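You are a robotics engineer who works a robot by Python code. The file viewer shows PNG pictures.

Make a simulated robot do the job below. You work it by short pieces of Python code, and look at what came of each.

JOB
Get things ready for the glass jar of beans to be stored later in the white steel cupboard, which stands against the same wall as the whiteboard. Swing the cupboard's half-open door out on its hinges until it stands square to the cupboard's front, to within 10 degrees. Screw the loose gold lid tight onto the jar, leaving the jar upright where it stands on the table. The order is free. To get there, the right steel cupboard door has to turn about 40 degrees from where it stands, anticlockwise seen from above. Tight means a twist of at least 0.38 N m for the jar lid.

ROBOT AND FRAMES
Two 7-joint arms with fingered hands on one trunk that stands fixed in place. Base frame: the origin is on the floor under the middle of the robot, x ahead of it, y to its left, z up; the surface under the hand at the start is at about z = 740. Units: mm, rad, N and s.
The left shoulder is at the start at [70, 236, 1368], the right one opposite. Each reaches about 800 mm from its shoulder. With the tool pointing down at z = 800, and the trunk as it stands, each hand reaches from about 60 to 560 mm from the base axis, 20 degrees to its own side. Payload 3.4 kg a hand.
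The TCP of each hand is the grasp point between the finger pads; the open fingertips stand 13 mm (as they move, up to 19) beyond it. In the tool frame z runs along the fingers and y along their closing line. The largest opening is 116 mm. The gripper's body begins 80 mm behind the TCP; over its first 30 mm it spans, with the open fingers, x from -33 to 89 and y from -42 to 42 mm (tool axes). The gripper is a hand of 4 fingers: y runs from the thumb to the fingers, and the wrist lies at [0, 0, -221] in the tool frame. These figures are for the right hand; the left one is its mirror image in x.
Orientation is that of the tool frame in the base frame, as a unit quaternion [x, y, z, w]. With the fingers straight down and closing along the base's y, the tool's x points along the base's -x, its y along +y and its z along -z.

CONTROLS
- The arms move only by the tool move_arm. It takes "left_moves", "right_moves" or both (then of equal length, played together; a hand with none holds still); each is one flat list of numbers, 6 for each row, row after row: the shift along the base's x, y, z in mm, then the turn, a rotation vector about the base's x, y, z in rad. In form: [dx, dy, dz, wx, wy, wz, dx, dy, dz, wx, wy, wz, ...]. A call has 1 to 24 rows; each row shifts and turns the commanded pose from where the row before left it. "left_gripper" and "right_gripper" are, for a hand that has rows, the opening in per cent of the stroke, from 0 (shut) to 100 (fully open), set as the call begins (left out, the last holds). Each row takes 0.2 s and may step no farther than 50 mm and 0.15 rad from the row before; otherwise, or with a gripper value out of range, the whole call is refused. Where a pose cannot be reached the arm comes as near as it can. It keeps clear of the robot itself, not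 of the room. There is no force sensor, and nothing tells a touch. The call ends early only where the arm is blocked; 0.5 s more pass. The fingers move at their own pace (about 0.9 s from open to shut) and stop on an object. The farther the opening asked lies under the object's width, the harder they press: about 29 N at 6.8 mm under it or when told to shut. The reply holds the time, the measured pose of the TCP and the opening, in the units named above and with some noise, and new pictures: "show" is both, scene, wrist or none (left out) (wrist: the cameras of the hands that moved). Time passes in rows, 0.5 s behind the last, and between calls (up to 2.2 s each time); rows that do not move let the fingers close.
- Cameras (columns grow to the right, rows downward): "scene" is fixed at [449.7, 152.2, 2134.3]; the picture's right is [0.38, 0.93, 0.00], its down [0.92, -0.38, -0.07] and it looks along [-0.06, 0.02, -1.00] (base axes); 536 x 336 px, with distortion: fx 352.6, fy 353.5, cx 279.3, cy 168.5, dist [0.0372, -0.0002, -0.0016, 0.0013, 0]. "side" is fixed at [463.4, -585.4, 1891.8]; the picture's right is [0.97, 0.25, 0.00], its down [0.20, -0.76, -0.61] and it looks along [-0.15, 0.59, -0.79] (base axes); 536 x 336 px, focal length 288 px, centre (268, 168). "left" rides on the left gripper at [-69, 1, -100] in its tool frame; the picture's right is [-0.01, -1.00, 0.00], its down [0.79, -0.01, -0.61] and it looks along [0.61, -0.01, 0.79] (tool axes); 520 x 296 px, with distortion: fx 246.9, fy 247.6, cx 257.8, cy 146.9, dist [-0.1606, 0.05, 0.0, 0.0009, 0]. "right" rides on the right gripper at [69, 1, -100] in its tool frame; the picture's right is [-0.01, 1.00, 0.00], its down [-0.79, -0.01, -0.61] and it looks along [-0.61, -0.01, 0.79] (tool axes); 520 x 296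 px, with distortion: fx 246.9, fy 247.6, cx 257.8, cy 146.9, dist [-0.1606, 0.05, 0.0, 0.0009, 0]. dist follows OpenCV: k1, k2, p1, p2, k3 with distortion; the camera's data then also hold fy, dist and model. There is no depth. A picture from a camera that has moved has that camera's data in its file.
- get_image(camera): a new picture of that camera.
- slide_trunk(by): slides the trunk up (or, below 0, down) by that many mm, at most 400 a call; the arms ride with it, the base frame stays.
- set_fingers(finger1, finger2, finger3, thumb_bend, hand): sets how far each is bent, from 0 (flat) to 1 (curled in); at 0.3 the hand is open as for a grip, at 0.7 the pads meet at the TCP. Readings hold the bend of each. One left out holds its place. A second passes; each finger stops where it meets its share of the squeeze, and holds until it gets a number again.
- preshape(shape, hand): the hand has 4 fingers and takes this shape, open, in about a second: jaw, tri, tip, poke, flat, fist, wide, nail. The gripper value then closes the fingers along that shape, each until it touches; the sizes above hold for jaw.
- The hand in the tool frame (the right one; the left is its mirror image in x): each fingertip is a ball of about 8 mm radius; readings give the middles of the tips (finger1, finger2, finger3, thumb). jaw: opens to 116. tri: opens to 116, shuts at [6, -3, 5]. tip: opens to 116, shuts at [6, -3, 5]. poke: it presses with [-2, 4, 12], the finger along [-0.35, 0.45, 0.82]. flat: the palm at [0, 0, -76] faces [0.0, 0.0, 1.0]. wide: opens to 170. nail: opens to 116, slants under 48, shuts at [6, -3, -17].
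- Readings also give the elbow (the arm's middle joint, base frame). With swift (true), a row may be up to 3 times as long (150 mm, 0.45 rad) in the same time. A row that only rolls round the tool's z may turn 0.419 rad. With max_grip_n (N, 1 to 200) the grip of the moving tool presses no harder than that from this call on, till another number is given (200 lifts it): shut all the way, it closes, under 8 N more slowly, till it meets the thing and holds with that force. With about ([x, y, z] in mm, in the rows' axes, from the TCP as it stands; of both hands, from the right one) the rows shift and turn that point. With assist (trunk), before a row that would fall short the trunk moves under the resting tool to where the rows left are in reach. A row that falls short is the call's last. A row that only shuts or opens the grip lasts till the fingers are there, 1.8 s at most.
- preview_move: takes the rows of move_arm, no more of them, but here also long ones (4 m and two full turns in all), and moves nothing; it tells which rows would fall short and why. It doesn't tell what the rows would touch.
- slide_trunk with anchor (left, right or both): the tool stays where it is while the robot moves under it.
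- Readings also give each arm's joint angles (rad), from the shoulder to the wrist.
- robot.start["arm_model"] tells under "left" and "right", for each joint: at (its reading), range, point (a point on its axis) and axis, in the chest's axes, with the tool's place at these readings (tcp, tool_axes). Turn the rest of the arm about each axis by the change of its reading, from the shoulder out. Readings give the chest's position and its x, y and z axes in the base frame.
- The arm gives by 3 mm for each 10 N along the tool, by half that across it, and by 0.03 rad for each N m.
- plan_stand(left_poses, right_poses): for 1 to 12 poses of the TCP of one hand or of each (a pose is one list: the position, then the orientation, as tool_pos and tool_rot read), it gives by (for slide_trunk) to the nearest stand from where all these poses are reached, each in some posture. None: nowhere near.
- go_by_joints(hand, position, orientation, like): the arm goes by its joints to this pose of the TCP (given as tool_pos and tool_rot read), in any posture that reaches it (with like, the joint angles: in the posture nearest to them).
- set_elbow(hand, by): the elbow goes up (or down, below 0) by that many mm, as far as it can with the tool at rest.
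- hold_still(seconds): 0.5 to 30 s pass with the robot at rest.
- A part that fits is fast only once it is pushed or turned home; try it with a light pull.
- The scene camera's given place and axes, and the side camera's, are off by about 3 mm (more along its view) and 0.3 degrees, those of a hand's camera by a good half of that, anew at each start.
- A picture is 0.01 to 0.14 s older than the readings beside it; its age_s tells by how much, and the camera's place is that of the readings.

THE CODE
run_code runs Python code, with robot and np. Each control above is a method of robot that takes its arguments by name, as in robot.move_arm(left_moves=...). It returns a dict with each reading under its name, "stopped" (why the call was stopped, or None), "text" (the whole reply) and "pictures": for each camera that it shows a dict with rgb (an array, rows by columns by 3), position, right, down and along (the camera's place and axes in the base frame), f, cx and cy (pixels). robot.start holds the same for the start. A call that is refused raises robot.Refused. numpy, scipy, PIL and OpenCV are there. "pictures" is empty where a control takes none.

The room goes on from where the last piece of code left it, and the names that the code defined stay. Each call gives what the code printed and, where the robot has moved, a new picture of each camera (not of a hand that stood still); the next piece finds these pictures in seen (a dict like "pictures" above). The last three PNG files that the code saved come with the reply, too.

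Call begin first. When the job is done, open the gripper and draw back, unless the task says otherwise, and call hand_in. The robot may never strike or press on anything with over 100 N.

Request:
begin()

```text
The code runs in /workdir/runs/start0.
clock: 0.0
left_tool_pos: [414.4, 316.8, 1229.8]
left_tool_rot: [-0.001, 1.0, 0.0, 0.0]
left_finger_gap: 115.8
left_shape: jaw
left_bend: [0.3, 0.3, 0.3, 0.3]
left_fingertips: [[-18.8, 66.7, 5.1], [19.0, 65.8, 4.4], [19.1, -65.6, 4.9], [-19.1, -66.2, 5.1]]
left_joint angles: [-0.339, 2.14, 0.387, 2.007, 2.058, -1.346, 2.159]
left_elbow: [144.3, 458.2, 1506.2]
right_tool_pos: [549.5, -146.2, 1190.4]
right_tool_rot: [0.0, 1.0, 0.0, 0.0]
right_finger_gap: 115.9
right_shape: jaw
right_bend: [0.3, 0.3, 0.3, 0.3]
right_fingertips: [[18.7, 65.7, 5.6], [-18.6, 65.8, 5.5], [-18.6, -65.7, 4.5], [19.1, -65.3, 5.1]]
right_joint angles: [1.567, 0.524, -1.426, 1.351, -1.606, 1.709, 2.395]
right_elbow: [321.9, -349.7, 1371.4]
trunk travel left (down, up): [-875.0, 65.0]
chest position: [3.9, 1.4, 1367.9]
chest axes: [[1.0, 0.0002, -0.0028], [-0.0002, 1.0, -0.0007], [0.0028, 0.0007, 1.0]]
at 0 s; pictures: scene, right, left, side
```

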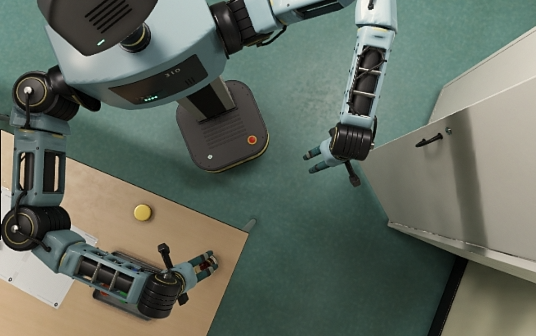

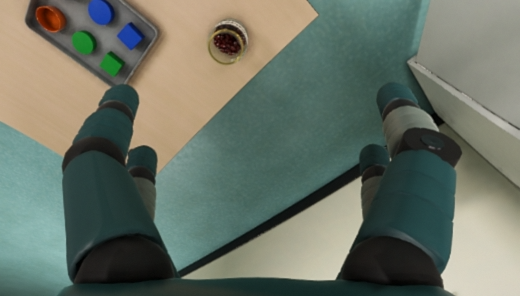

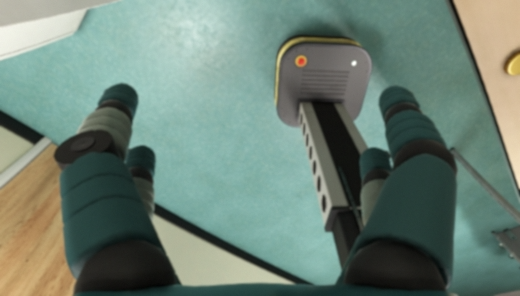

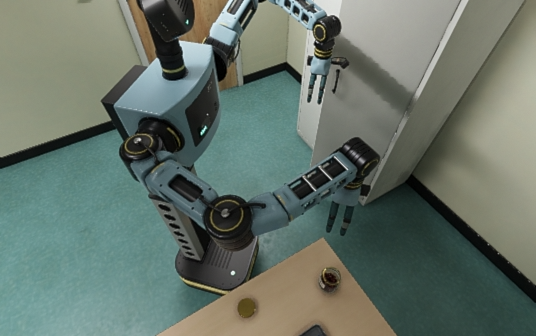

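```python
from PIL import Image
import cv2, json
print(robot.start.keys())
for k,v in robot.start.items():
    if k!='pictures': print(k, v)
for n,p in robot.start['pictures'].items():
    print(n,{k:v for k,v in p.items() if k!='rgb'})
def up(p,name,s=3,box=None):
    im=Image.fromarray(p['rgb'] if isinstance(p,dict) else p)
    if box: im=im.crop(box)
    im=im.resize((im.width*s,im.height*s),Image.BICUBIC); im.save(name)
P0=robot.start['pictures']
up(P0['scene'],'a.png');up(P0['side'],'b.png');up(P0['right'],'c.png')
```

```text
dict_keys(['stopped', 'text', 'clock', 'left_tool_pos', 'left_tool_rot', 'left_finger_gap', 'left_shape', 'left_bend', 'left_fingertips', 'left_joint angles', 'left_elbow', 'right_tool_pos', 'right_tool_rot', 'right_finger_gap', 'right_shape', 'right_bend', 'right_fingertips', 'right_joint angles', 'right_elbow', 'trunk travel left (down, up)', 'chest position', 'chest axes', 'pictures', 'arm_model'])
stopped None
text clock: 0.0
left_tool_pos: [414.4, 316.8, 1229.8]
left_tool_rot: [-0.001, 1.0, 0.0, 0.0]
left_finger_gap: 115.8
left_shape: jaw
left_bend: [0.3, 0.3, 0.3, 0.3]
left_fingertips: [[-18.8, 66.7, 5.1], [19.0, 65.8, 4.4], [19.1, -65.6, 4.9], [-19.1, -66.2, 5.1]]
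left_joint angles: [-0.339, 2.14, 0.387, 2.007, 2.058, -1.346, 2.159]
left_elbow: [144.3, 458.2, 1506.2]
right_tool_pos: [549.5, -146.2, 1190.4]
right_tool_rot: [0.0, 1.0, 0.0, 0.0]
right_finger_gap: 115.9
right_shape: jaw
right_bend: [0.3, 0.3, 0.3, 0.3]
right_fingertips: [[18.7, 65.7, 5.6], [-18.6, 65.8, 5.5], [-18.6, -65.7, 4.5], [19.1, -65.3, 5.1]]
right_joint angles: [1.567, 0.524, -1.426, 1.351, -1.606, 1.709, 2.395]
right_elbow: [321.9, -349.7, 1371.4]
trunk travel left (down, up): [-875.0, 65.0]
chest position: [3.9, 1.4, 1367.9]
chest axes: [[1.0, 0.0002, -0.0028], [-0.0002, 1.0, -0.0007], [0.0028, 0.0007, 1.0]]
clock 0.0
left_tool_pos [414.4, 316.8, 1229.8]
left_tool_rot [-0.001, 1.0, 0.0, 0.0]
left_finger_gap 115.8
left_shape jaw
left_bend [0.3, 0.3, 0.3, 0.3]
left_fingertips [[-18.8, 66.7, 5.1], [19.0, 65.8, 4.4], [19.1, -65.6, 4.9], [-19.1, -66.2, 5.1]]
left_joint angles [-0.339, 2.14, 0.387, 2.007, 2.058, -1.346, 2.159]
left_elbow [144.3, 458.2, 1506.2]
right_tool_pos [549.5, -146.2, 1190.4]
right_tool_rot [0.0, 1.0, 0.0, 0.0]
right_finger_gap 115.9
right_shape jaw
right_bend [0.3, 0.3, 0.3, 0.3]
right_fingertips [[18.7, 65.7, 5.6], [-18.6, 65.8, 5.5], [-18.6, -65.7, 4.5], [19.1, -65.3, 5.1]]
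right_joint angles [1.567, 0.524, -1.426, 1.351, -1.606, 1.709, 2.395]
right_elbow [321.9, -349.7, 1371.4]
trunk travel left (down, up) [-875.0, 65.0]
chest position [3.9, 1.4, 1367.9]
chest axes [[1.0, 0.0002, -0.0028], [-0.0002, 1.0, -0.0007], [0.0028, 0.0007, 1.0]]
arm_model {'left': {'at': [-0.33877, 2.14012, 0.38694, 2.00661, 2.05757, -1.34495, 2.15915], 'range': [[-1.15192, 2.96706], [-0.40143, 2.56563], [-2.56563, 2.56563], [0.03491, 2.51327], [-2.86234, 2.86234], [-2.00713, 2.00713], [-3.00197, 3.00197]], 'point': [[66.1, 168.3, 0.4], [66.1, 235.2, 0.4], [80.7, 304.3, 42.2], [142.8, 459.6, 139.6], [238.2, 426.6, 131.4], [405.9, 315.2, 86.0], [406.2, 315.3, 31.0]], 'axis': [[0.0, -1.0, -0.0007], [0.9441, 0.0002, -0.3297], [-0.1778, -0.8419, -0.5095], [0.099, 0.4998, -0.8605], [-0.8125, 0.5398, 0.22], [-0.554, -0.8325, -0.0036], [-0.0053, -0.0008, 1.0]], 'slides': [False, False, False, False, False, False, False], 'tcp': [407.1, 315.4, -135.4], 'tool_axes': [[-1.0, -0.0011, -0.0053], [-0.0011, 1.0, 0.0007], [0.0053, 0.0008, -1.0]]}, 'right': {'at': [1.568, 0.5236, -1.42558, 1.35106, -1.60605, 1.70938, 2.39512], 'range': [[-1.15192, 2.96706], [-0.40143, 2.56563], [-2.56563, 2.56563], [0.03491, 2.51327], [-2.86234, 2.86234], [-2.00713, 2.00713], [-3.00197, 3.00197]], 'point': [[66.1, -170.1, 0.2], [66.1, -237.0, 0.1], [137.2, -278.0, 0.1], [317.2, -349.2, 4.2], [403.6, -297.9, 17.0], [542.2, -147.8, 46.3], [542.4, -147.7, -8.7]], 'axis': [[0.0, -1.0, -0.0007], [0.0, 0.0007, -1.0], [0.8661, -0.5, -0.0003], [-0.0723, -0.126, 0.9894], [0.6716, 0.7273, 0.1417], [-0.7344, 0.6787, -0.0029], [0.0046, 0.0007, -1.0]], 'slides': [False, False, False, False, False, False, False], 'tcp': [543.2, -147.6, -175.1], 'tool_axes': [[-1.0, -0.0004, -0.0046], [-0.0004, 1.0, 0.0007], [0.0046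, 0.0007, -1.0]]}}
scene {'position': array([ 449.7,  152.2, 2134.3]), 'right': array([0.3799, 0.925 , 0.    ]), 'down': array([ 0.9231, -0.379 , -0.0655]), 'along': array([-0.0606,  0.0249, -0.9979]), 'f': 352.6, 'cx': 279.3, 'cy': 168.5, 'fy': 353.5, 'dist': array([ 0.0372, -0.0002, -0.0016,  0.0013,  0.    ]), 'model': 'radial', 'age_s': 0.022}
right {'position': array([ 481.6, -145.6, 1290.2]), 'right': array([ 1.01e-02,  1.00e+00, -9.00e-04]), 'down': array([ 0.7953, -0.0074,  0.6062]), 'along': array([ 0.6062, -0.0068, -0.7953]), 'f': 246.9, 'cx': 257.8, 'cy': 146.9, 'fy': 247.6, 'dist': array([-0.1606,  0.05  ,  0.    ,  0.0009,  0.    ]), 'model': 'radial', 'age_s': 0.037}
left {'position': array([ 483.4,  319.3, 1330.4]), 'right': array([ 0.0109, -0.9999,  0.0015]), 'down': array([-0.7946, -0.0078,  0.6069]), 'along': array([-0.6069, -0.0078, -0.7947]), 'f': 246.9, 'cx': 257.8, 'cy': 146.9, 'fy': 247.6, 'dist': array([-0.1606,  0.05  ,  0.    ,  0.0009,  0.    ]), 'model': 'radial', 'age_s': 0.035}
side {'position': array([ 463.4, -585.4, 1891.8]), 'right': array([0.9676, 0.2525, 0.    ]), 'down': array([ 0.1996, -0.7648, -0.6125]), 'along': array([-0.1547,  0.5927, -0.7904]), 'f': 288.2, 'cx': 268.0, 'cy': 168.0, 'age_s': 0.053}
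at 0 s; pictures: a.png, b.png, c.png
```

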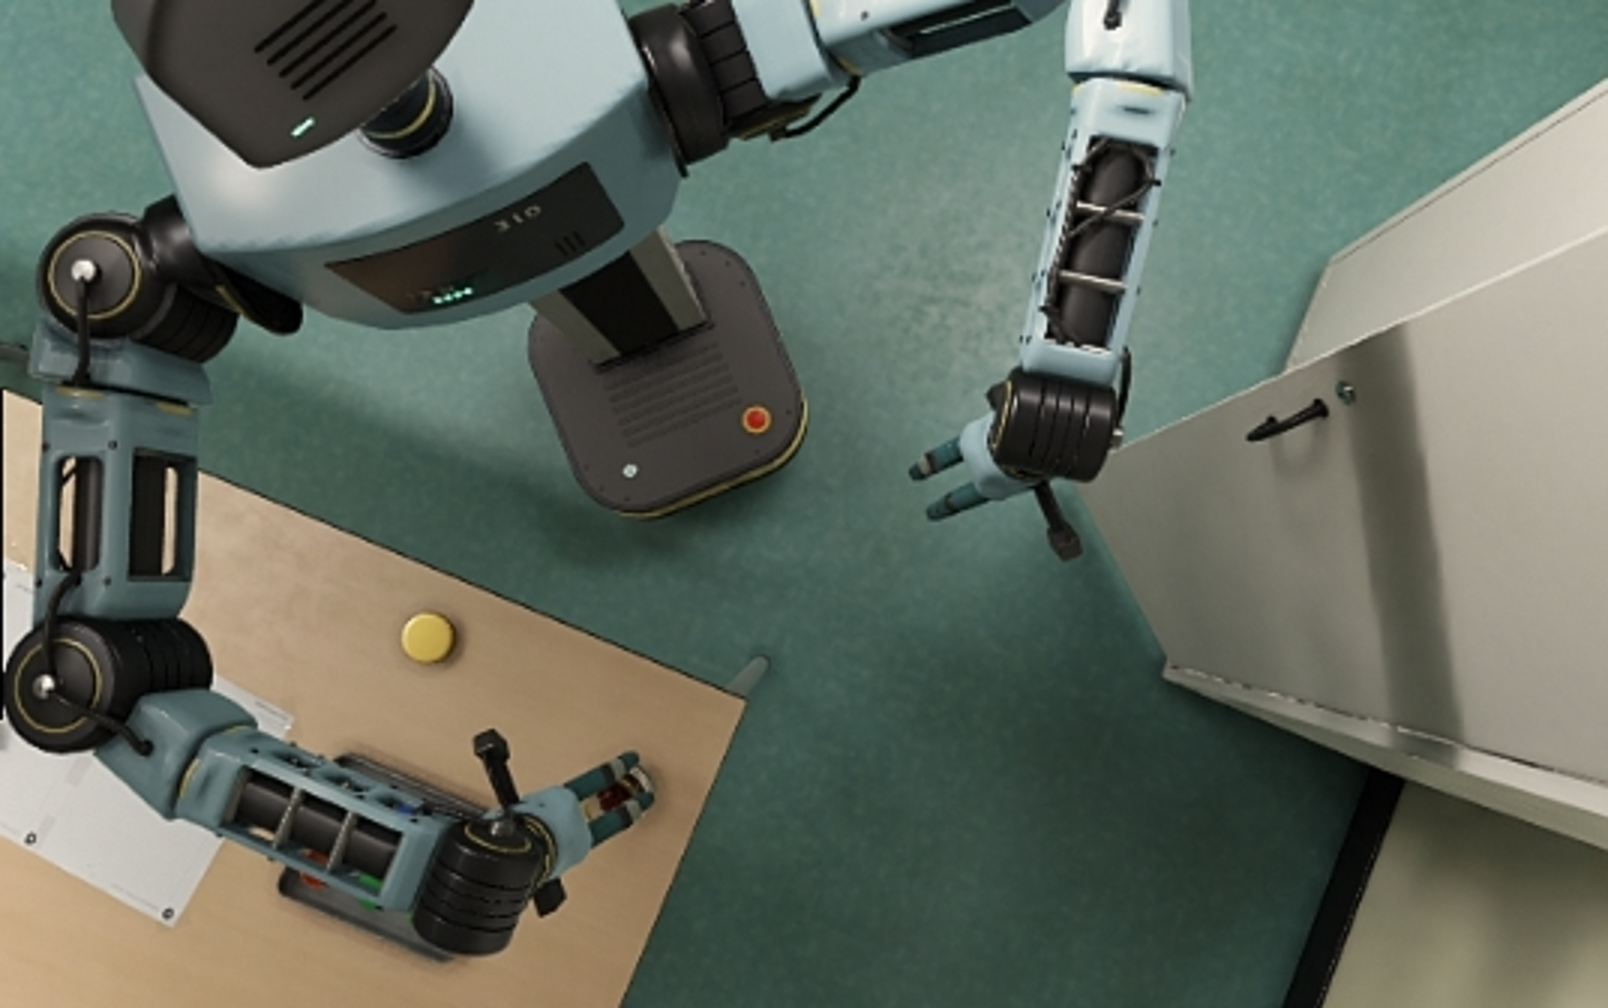

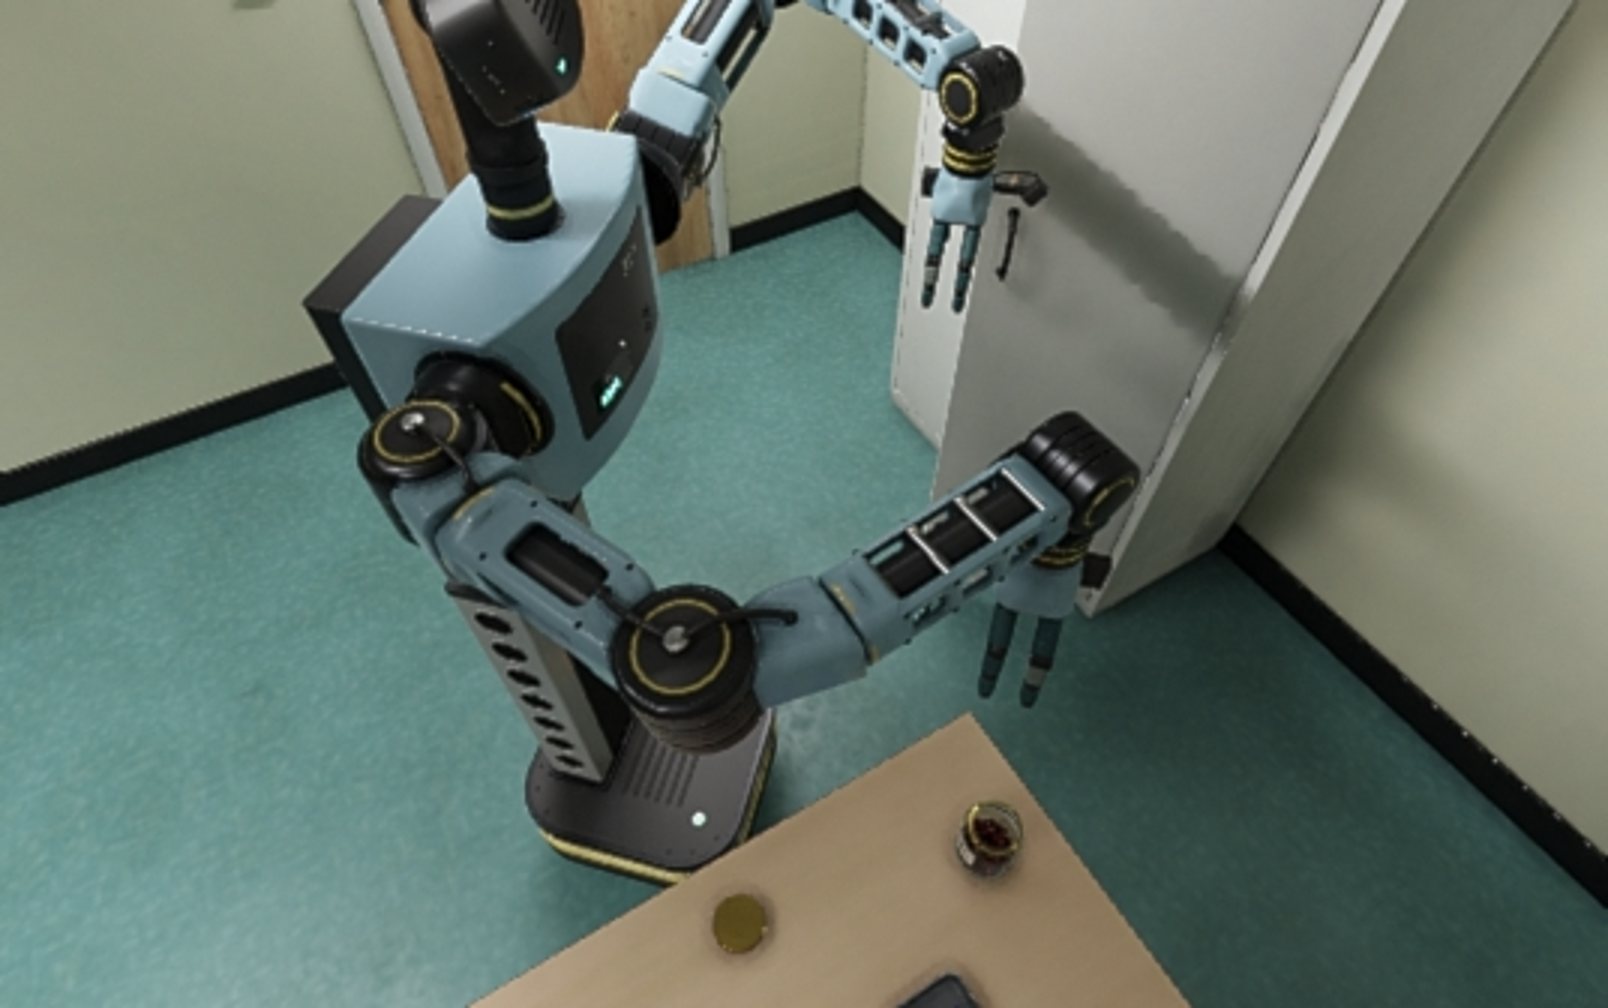

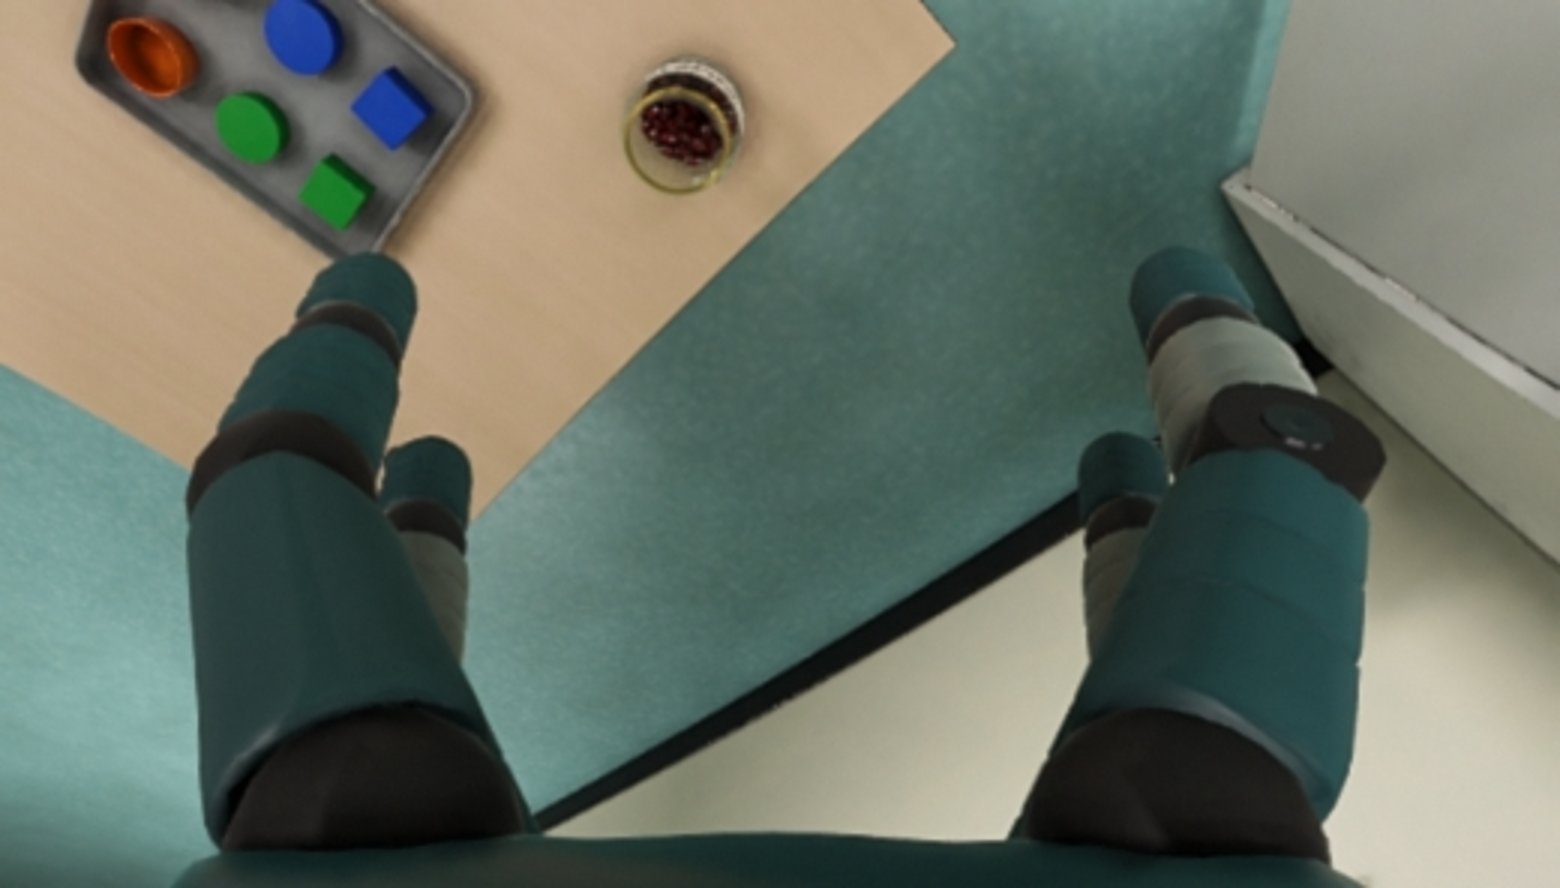

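```python
from scipy.spatial.transform import Rotation as Rot
np.set_printoptions(precision=2,suppress=True)
def Kd(p):
    K=np.array([[p['f'],0,p['cx']],[0,p.get('fy',p['f']),p['cy']],[0,0,1.]])
    d=np.array(p.get('dist',np.zeros(5)),float)
    return K,d
def camR(p):
    M=np.stack([p['right'],p['down'],p['along']],1).astype(float)
    U,_,Vt=np.linalg.svd(M); return U@Vt
def ray(p,u,v):
    K,d=Kd(p)
    n=cv2.undistortPointsIter(np.array([[[u,v]]],float),K,d,None,None,(3,100,1e-9))[0,0]
    r=camR(p)@np.array([n[0],n[1],1]); return np.array(p['position'],float),r/np.linalg.norm(r)
def onz(p,u,v,z):
    o,r=ray(p,u,v); return o+r*(z-o[2])/r[2]
def proj(p,X):
    K,d=Kd(p); X=np.atleast_2d(X).astype(float)
    c=(X-p['position'])@camR(p)
    return cv2.projectPoints(c,np.zeros(3),np.zeros(3),K,d)[0][:,0]
def tri(*obs):
    A=np.zeros((3,3));b=np.zeros(3);rs=[]
    for p,u,v in obs:
        o,r=ray(p,u,v);M=np.eye(3)-np.outer(r,r);A+=M;b+=M@o;rs.append((o,M))
    X=np.linalg.solve(A,b)
    return X,[round(float(np.linalg.norm(M@(X-o))),1) for o,M in rs]
def s3(u,v,s=3): return ((u+.5)/s-.5,(v+.5)/s-.5)
S,D,Rr,Ll=P0['scene'],P0['side'],P0['right'],P0['left']
print('table corner',tri((S,*s3(746,702)),(D,*s3(970,712)),(Rr,*s3(957,43))))
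print('lid',tri((S,*s3(427,637)),(D,*s3(739,924))))
print('jar top',tri((Rr,*s3(679,139)),(D,*s3(994,829))))
print('cupboard corner',tri((S,*s3(1165,678)),(D,*s3(1090,617)),(Rr,*s3(1222,188))))
print('back corner',onz(D,*s3(1222,545),0))
print('left corner',onz(S,*s3(1330,262),0),onz(D,*s3(892,400),0))
print('handle top',tri((S,*s3(1322,408)),(D,*s3(1014,213))))
print('handle bot',tri((S,*s3(1255,437)),(D,*s3(1002,276))))
for z in (0,30,60):
  print('door bottom',z,onz(S,*s3(1168,660),z),onz(S,*s3(1082,495),z),onz(D,*s3(932,497),z))
```

```text
table corner (array([557.17, -21.85, 739.33]), [2.3, 1.9, 0.9])
lid (array([ 321.94, -372.01,  747.23]), [2.7, 2.7])
jar top (array([ 601.82, -206.54,  822.62]), [0.5, 0.5])
cupboard corner (array([883.72, 676.8 ,  -7.23]), [1.1, 5.4, 4.6])
back corner [1205.6   983.68    0.  ]
left corner [ 240.44 1314.56    0.  ] [ 247.92 1293.04    0.  ]
handle top (array([ 478.37,  649.98, 1101.32]), [1.0, 1.0])
handle bot (array([ 481.52,  619.08, 1004.55]), [0.1, 0.1])
door bottom 0 [852.57 695.75   0.  ] [485.12 667.9   -0.  ] [428.68 949.86   0.  ]
door bottom 30 [846.9 688.1  30. ] [484.62 660.66  30.  ] [429.23 925.51  30.  ]
door bottom 60 [841.24 680.46  60.  ] [484.12 653.41  60.  ] [429.78 901.17  60.  ]
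at 0 s; pictures: none, as the robot has not moved
```

```python
last=robot.start
CMD={h:[np.array(last[h+'_tool_pos'],float),Rot.from_quat(last[h+'_tool_rot'])] for h in('left','right')}
def meas(h,r=None):
    r=r or last
    return np.array(r[h+'_tool_pos'],float),Rot.from_quat(r[h+'_tool_rot'])
def sync(h):
    CMD[h]=list(meas(h))
def rep(r=None,hs=('left','right')):
    r=r or last
    print('t',r['clock'],'stopped',r['stopped'],'chest',r['chest position'])
    for h in hs:
        p,R=meas(h,r)
        print(' ',h,p,'dpos',p-CMD[h][0],'drot(mrad)',1000*(R*CMD[h][1].inv()).as_rotvec(),'gap',r[h+'_finger_gap'],'q',r[h+'_joint angles'],'elbow',r[h+'_elbow'])
def rows_to(h,p=None,R=None,step=40,astep=0.13,n=None):
    p0,R0=CMD[h]
    dp=np.zeros(3) if p is None else np.array(p,float)-p0
    w=np.zeros(3) if R is None else (R*R0.inv()).as_rotvec()
    if n is None: n=max(1,int(np.ceil(np.linalg.norm(dp)/step)),int(np.ceil(np.linalg.norm(w)/astep)))
    return [np.r_[dp/n,w/n] for _ in range(n)]
def play(h,rows,grip=None,**kw):
    global last
    for i in range(0,len(rows),24):
        ch=rows[i:i+24]
        a={h+'_moves':[float(x) for r in ch for x in r]}
        if grip is not None: a[h+'_gripper']=float(grip)
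        last=robot.move_arm(**a,**kw)
        for r in ch:
            CMD[h][0]=CMD[h][0]+r[:3]; CMD[h][1]=Rot.from_rotvec(r[3:])*CMD[h][1]
        if last['stopped']:
            print('STOPPED',last['stopped']); print(last['text']); return False
    return True
def go(h,p=None,R=None,grip=None,step=40,astep=0.13,n=None,**kw):
    return play(h,rows_to(h,p,R,step,astep,n),grip,**kw)
def prev(h,p=None,R=None,**kw):
    rows=rows_to(h,p,R,**kw)
    r=robot.preview_move(**{h+'_moves':[float(x) for r in rows for x in r]})
    print(r['text'] if isinstance(r,dict) else r)
def down(yaw=0): return Rot.from_euler('z',yaw,degrees=True)*Rot.from_quat([0,1,0,0])
def img(c):
    r=robot.get_image(camera=c)
    return r['pictures'][c]
prev('right',[560,-206,950],down(0))
```

```text
every row is in reach
right fingertips at the last pose, as now bent (base frame): [[540.0, -140.0, 946.0], [578.0, -140.0, 946.0], [578.0, -272.0, 946.0], [540.0, -272.0, 946.0]]
at 0 s; pictures: scene, side
```

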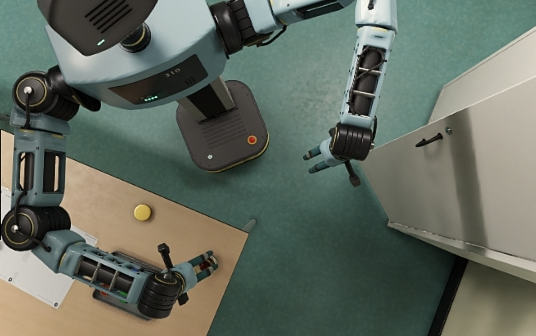

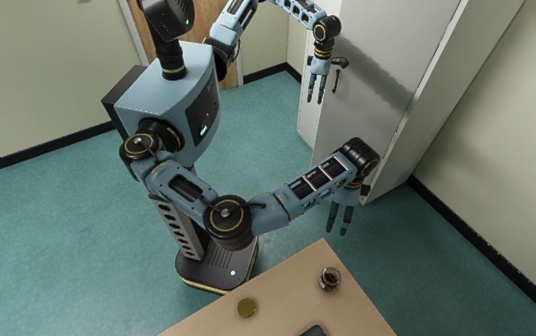

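```python
def slide(by,**kw):
    global last
    z0=last['chest position'][2]
    last=robot.slide_trunk(by=by,**kw)
    dz=last['chest position'][2]-z0
    for h in('left','right'):
        if kw.get('anchor') not in (h,'both'): CMD[h][0]=CMD[h][0]+[0,0,dz if abs(dz-by)>2 else by]
    rep()
slide(-230)
go('right',[560,-206,900],down(0)); rep()
J1=img('right'); up(J1,'a.png')
```

```text
t 3.4 stopped None chest [2.6, 1.6, 1139.9]
  left [ 414.1  317.1 1000.6] dpos [-0.3  0.3  0.8] drot(mrad) [-2.  2.  0.] gap 115.8 q [-0.344, 2.14, 0.389, 2.004, 2.056, -1.344, 2.157] elbow [148.8, 463.7, 1277.2]
  right [ 549.3 -146.6  960.7] dpos [-0.2 -0.4  0.3] drot(mrad) [-2.  0.  0.] gap 115.9 q [1.567, 0.52, -1.426, 1.347, -1.607, 1.709, 2.393] elbow [323.9, -346.8, 1144.2]
t 5.0 stopped None chest [2.7, 1.3, 1139.9]
  left [ 414.2  316.9 1000.1] dpos [-0.2  0.1  0.3] drot(mrad) [-2.  2.  0.] gap 115.8 q [-0.346, 2.14, 0.389, 2.004, 2.056, -1.344, 2.157] elbow [148.8, 463.7, 1277.2]
  right [ 560.  -205.3  898.6] dpos [ 0.   0.7 -1.4] drot(mrad) [-2.  0.  0.] gap 115.9 q [1.466, 0.639, -1.463, 1.332, -1.663, 1.593, 2.257] elbow [304.5, -377.4, 1119.3]
at 5 s; pictures: scene, right, left, side, a.png
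```

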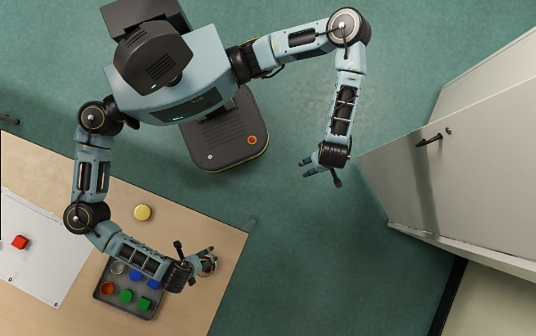

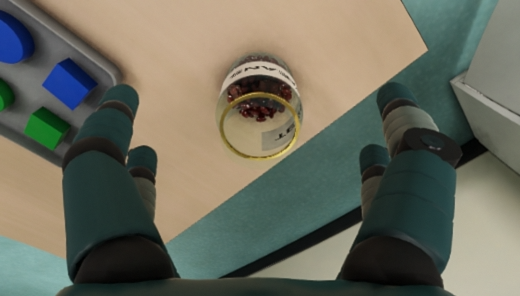

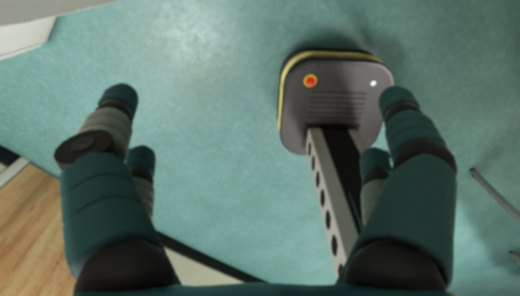

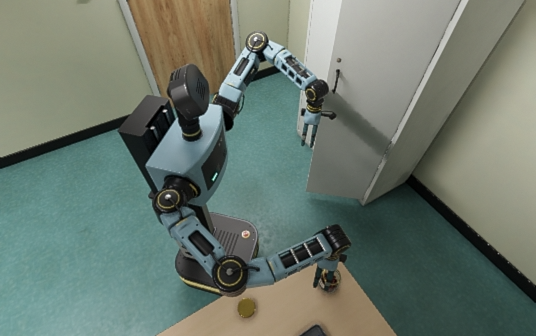

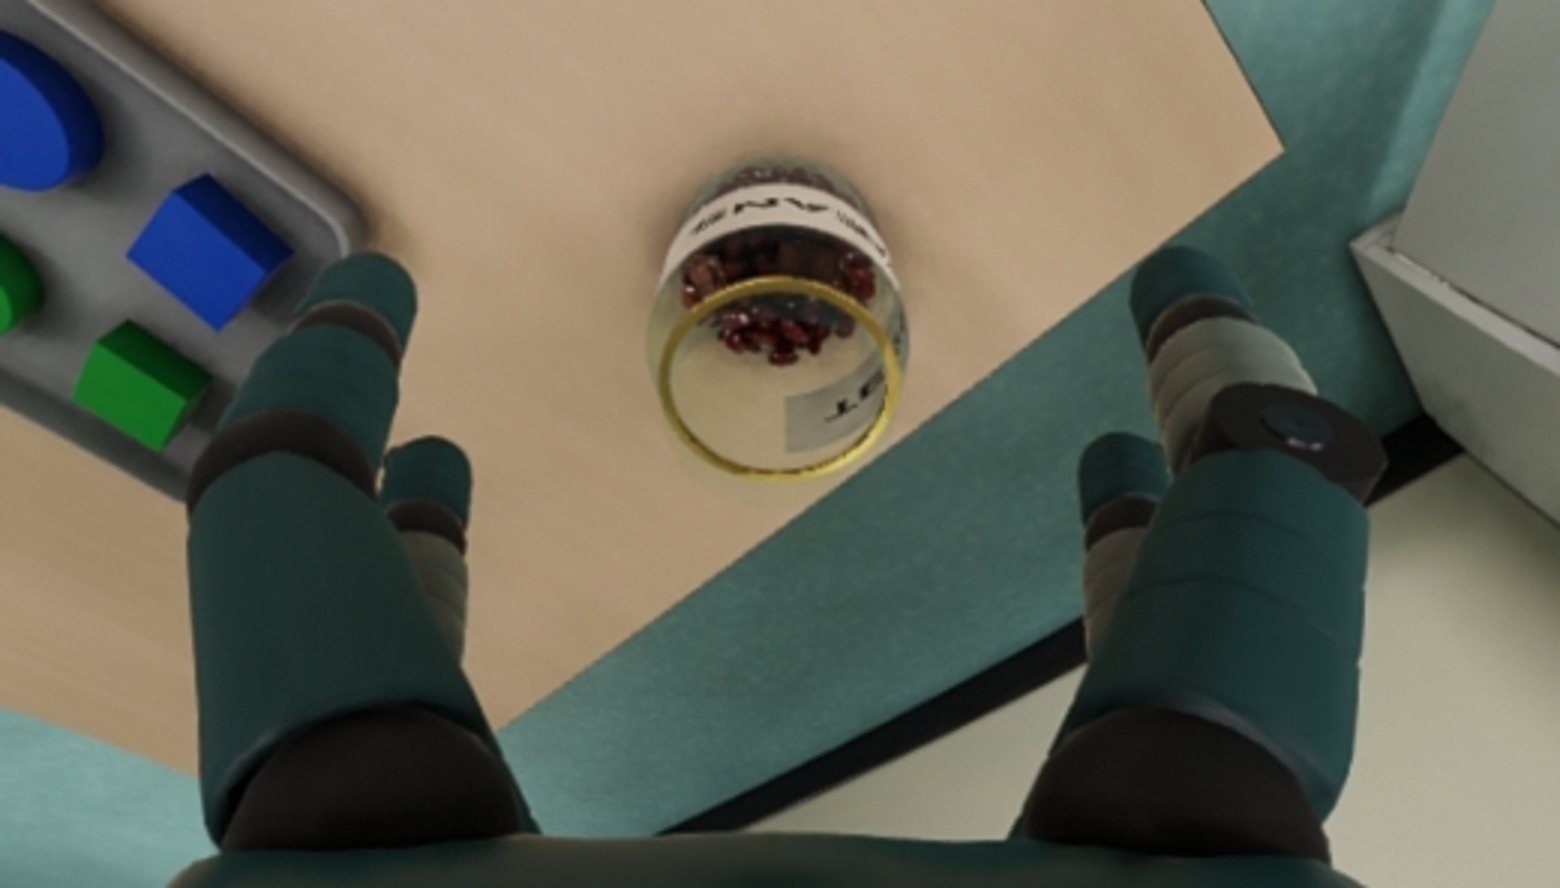

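```python
JV=[J1]
for yaw in (90,180,270):
    a=np.radians(yaw)
    p=np.array([602,-206,900])-42*np.array([np.cos(a),np.sin(a),0])
    ok=go('right',p,down(yaw)); rep(hs=['right'])
    if not ok: break
    JV.append(img('right'))
for n,v in zip('abc',JV[1:]): up(v,n+'.png',4,(150,20,370,200))
```

```text
t 8.2 stopped None chest [2.7, 1.2, 1139.9]
  right [ 599.8 -246.8  901.1] dpos [-2.2  1.2  1.1] drot(mrad) [-2.83 -2.83 -0.  ] gap 115.9 q [1.491, 0.578, -1.478, 1.056, -1.656, 1.576, 0.476] elbow [312.8, -362.0, 1123.7]
t 12.4 stopped None chest [3.0, 1.6, 1139.9]
  right [ 642.4 -207.4  900.6] dpos [-1.6 -1.4  0.6] drot(mrad) [ 4.  2. -2.] gap 115.9 q [1.522, 0.25, -1.499, 0.565, -1.642, 1.56, -1.255] elbow [342.1, -277.1, 1127.8]
t 15.6 stopped None chest [2.9, 1.6, 1139.9]
  right [ 600.4 -164.9  899.6] dpos [-1.6 -0.9 -0.4] drot(mrad) [-1.41 -1.41 -2.83] gap 115.9 q [1.513, 0.407, -1.52, 1.026, -1.634, 1.564, -2.52] elbow [332.8, -317.8, 1125.8]
at 16 s; pictures: scene, right, side, a.png, b.png, c.png
```

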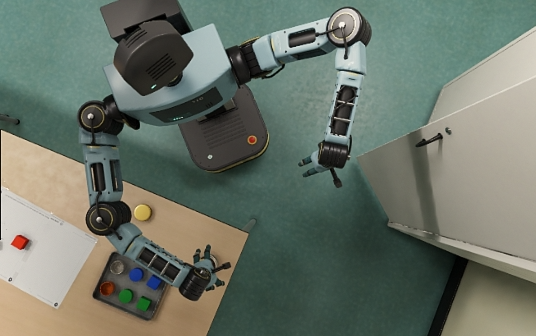

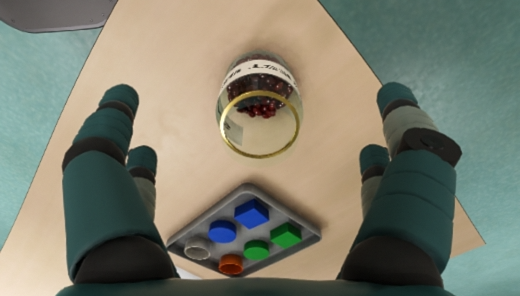

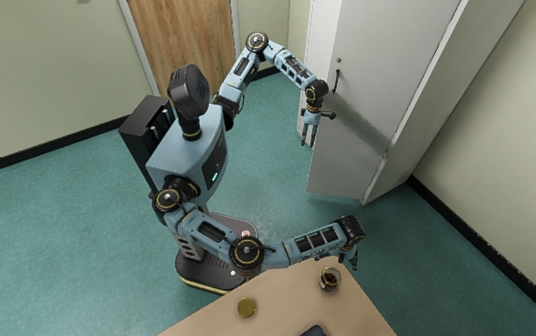

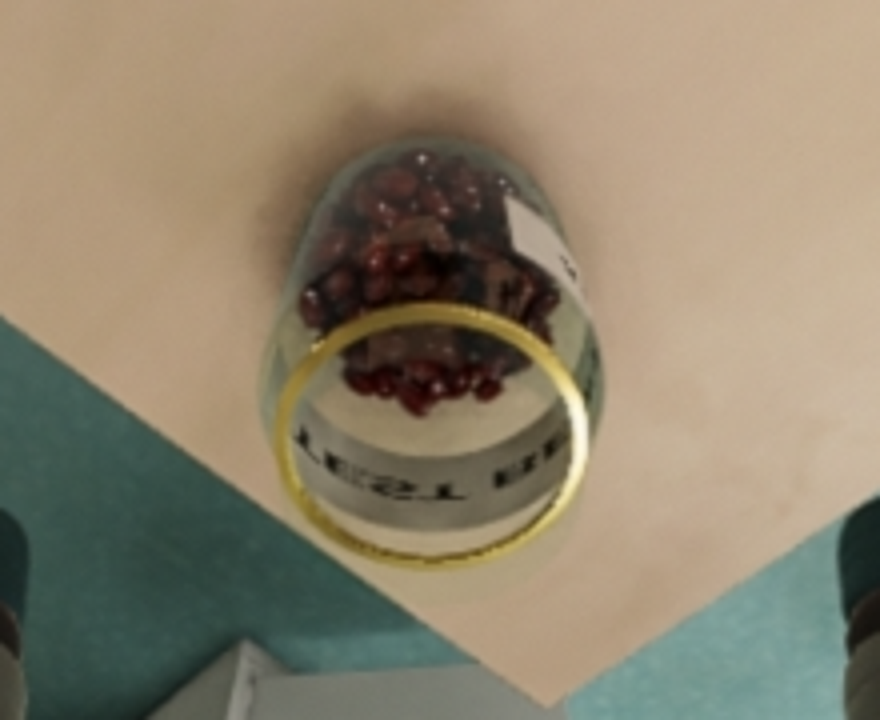

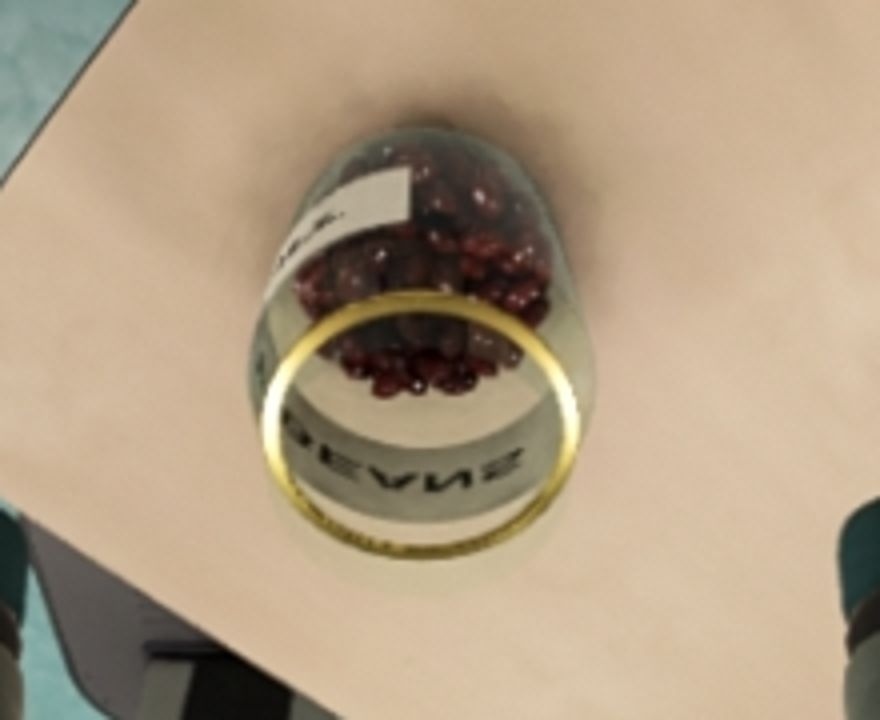

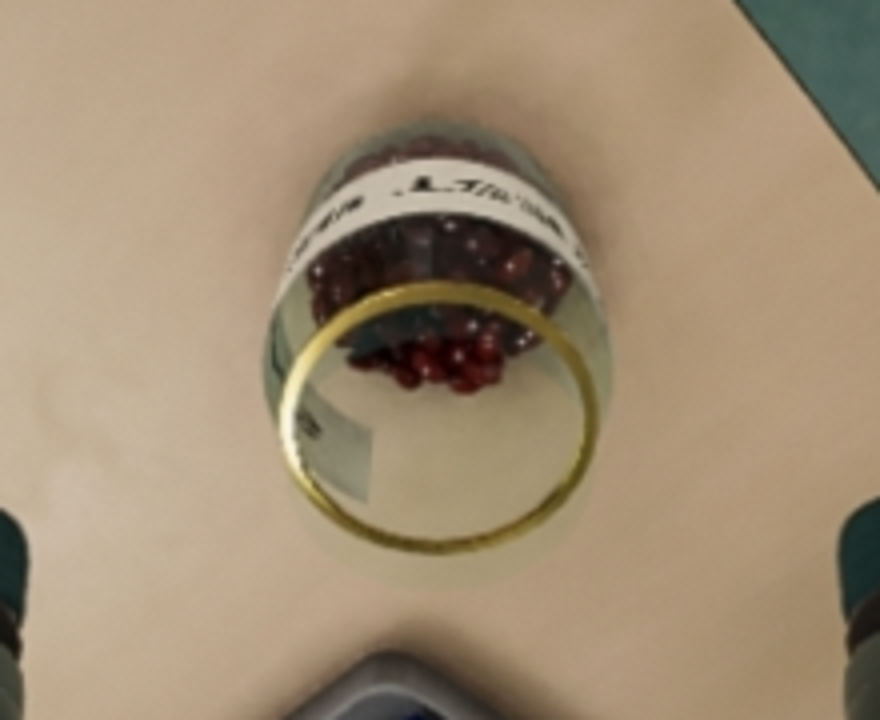

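```python
from scipy.optimize import least_squares
def s4(u,v,box=(150,20),s=4): return ((u+.5)/s-.5+box[0],(v+.5)/s-.5+box[1])
# ring centreline points by hand
ringpts=[[s3(*q) for q in [(782,284),(665,382),(898,385),(780,474),(700,310),(865,310),(700,445),(862,447)]],
 [s4(*q) for q in [(432,314),(284,435),(579,440),(430,562)]],
 [s4(*q) for q in [(422,301),(271,430),(571,428),(422,551)]],
 [s4(*q) for q in [(439,292),(287,420),(591,422),(439,547)]]]
def res(x):
    out=[]
    for v,pts in zip(JV,ringpts):
        for u in pts:
            X=onz(v,*u,x[2]); out.append(np.hypot(*(X[:2]-x[:2]))-x[3])
    return out
f=least_squares(res,[602,-206,822,31]); print(f.x,np.array(f.fun))
def enh(p,box,s,name,lo=2,hi=98):
    a=p['rgb'][box[1]:box[3],box[0]:box[2]].astype(float)
    a=cv2.resize(a,None,fx=s,fy=s,interpolation=cv2.INTER_CUBIC)
    m=cv2.GaussianBlur(a,(0,0),s*8)
    Image.fromarray(np.clip(128+(a-m)*4,0,255).astype(np.uint8)).save(name)
enh(JV[2],(190,40,330,190),6,'a.png');enh(JV[3],(190,40,330,190),6,'b.png')
up(seen['side'],'c.png',10,(300,245,360,305))
```

```text
[ 601.83 -204.69  831.57   30.65] [-0.41  0.95  0.84 -0.13  0.45  0.58 -0.04  0.25 -0.22  0.64 -1.42 -0.33
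 -0.99 -0.52  0.26  0.07  0.14  0.44 -0.12 -0.44]
at 16 s; pictures: a.png, b.png, c.png
```

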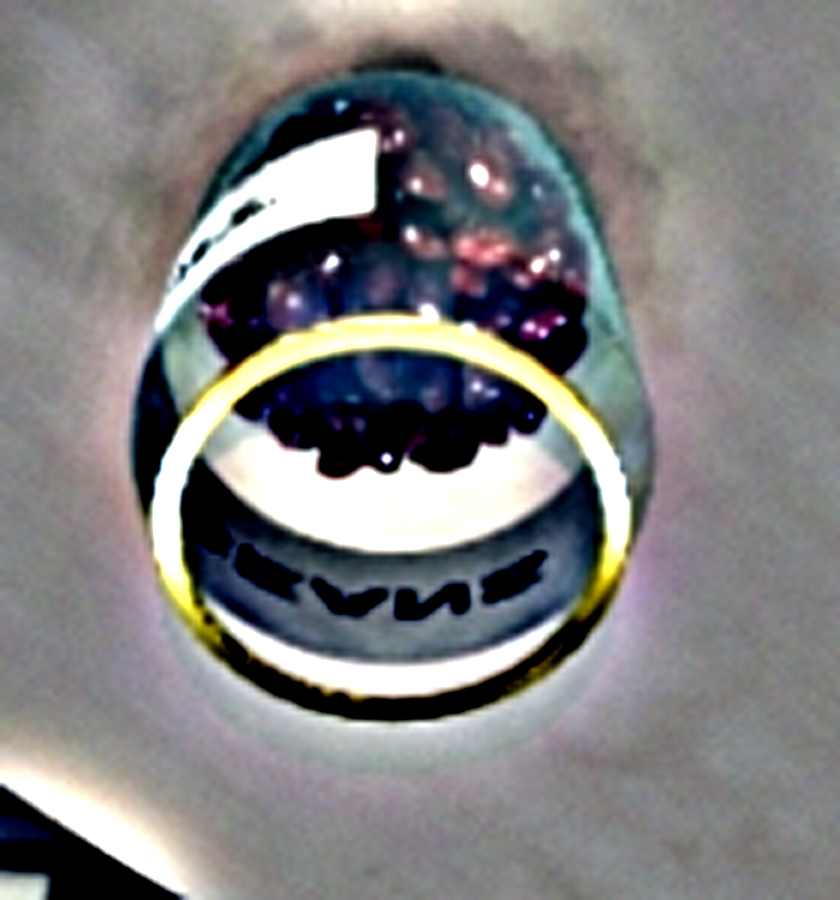

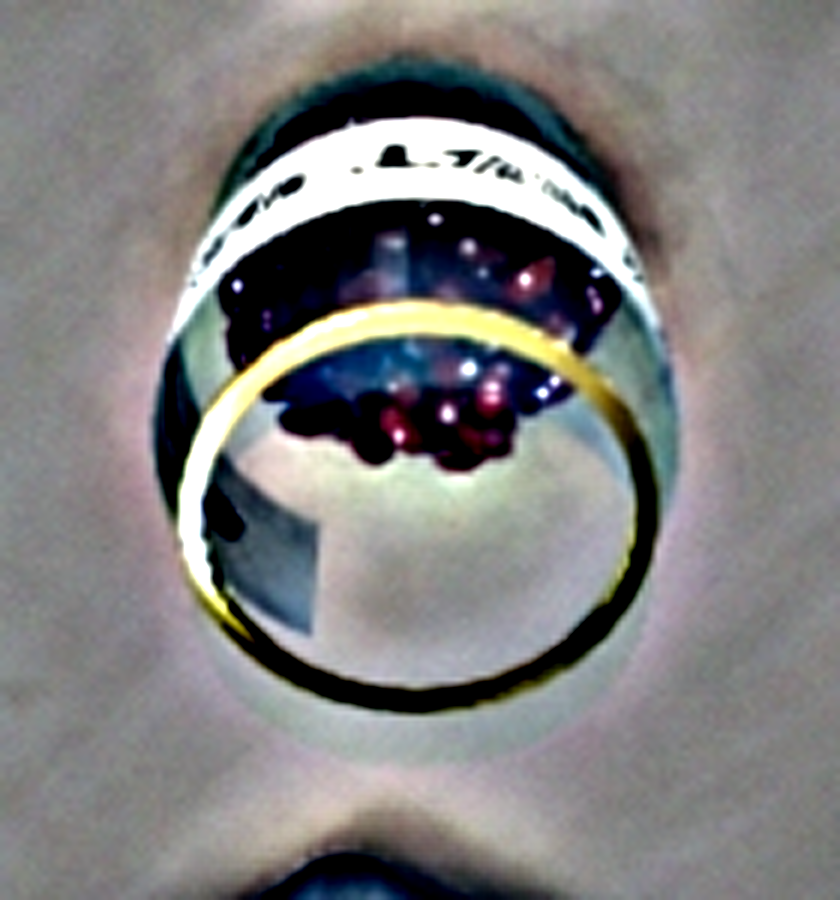

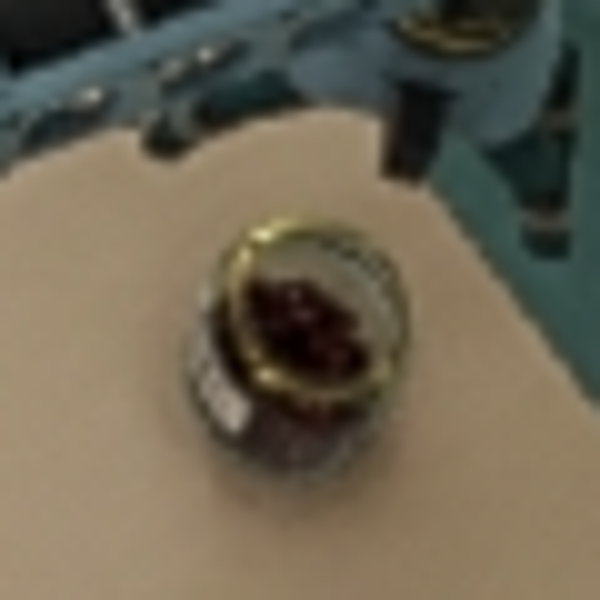

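```python
C=f.x[:2].copy()
def z_at_r(v,u,r,far=True):
    o,d=ray(v,*u); a=d[:2]@d[:2]; b=2*d[:2]@(o[:2]-C); c=(o[:2]-C)@(o[:2]-C)-r*r
    t=(-b+(1 if far else -1)*np.sqrt(b*b-4*a*c))/2/a; return (o+t*d)[2]
for r in (28,29,30,31):
    print(r,z_at_r(JV[2],s4(395,775,(190,40),6),r),z_at_r(JV[3],s4(420,765,(190,40),6),r))
LV=[]
go('right',[560,-200,930],down(270))
for yaw in (270,180,90):
    a=np.radians(yaw)
    p=np.array([322,-372,830])-40*np.array([np.cos(a),np.sin(a),0])
    if yaw==270: go('right',p+[0,0,100],down(yaw))
    ok=go('right',p,down(yaw)); rep(hs=['right'])
    if not ok: break
    LV.append(img('right'))
for n,v in zip('abc',LV): up(v,n+'.png',4,(150,20,370,200))
```

```text
28 849.4336991786192 848.0792636473059
29 848.3414875300476 846.9732301396905
30 847.249362521324 845.8672069905374
31 846.1573157502074 844.7611931971643
t 20.6 stopped None chest [2.3, -0.2, 1138.7]
  right [ 320.  -335.   830.5] dpos [-2.  -3.   0.5] drot(mrad) [-1.41 -1.41 -5.66] gap 115.9 q [1.244, 1.623, -1.581, 2.335, -1.798, 1.318, -2.395] elbow [81.9, -511.2, 1134.0]
t 23.8 stopped None chest [2.3, -0.3, 1138.7]
  right [ 361.4 -373.5  829.7] dpos [-0.6 -1.5 -0.3] drot(mrad) [ 0. -4.  2.] gap 115.9 q [1.196, 1.569, -1.489, 2.128, -1.731, 1.319, -0.995] elbow [96.6, -511.0, 1127.4]
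t 27.0 stopped None chest [2.1, -0.4, 1138.7]
  right [ 321.7 -412.9  829.2] dpos [-0.3 -0.9 -0.8] drot(mrad) [ 2.83 -2.83  2.83] gap 115.9 q [1.11, 1.772, -1.464, 2.185, -1.7, 1.234, 0.436] elbow [46.1, -508.9, 1155.4]
at 27 s; pictures: scene, right, side, a.png, b.png, c.png
```

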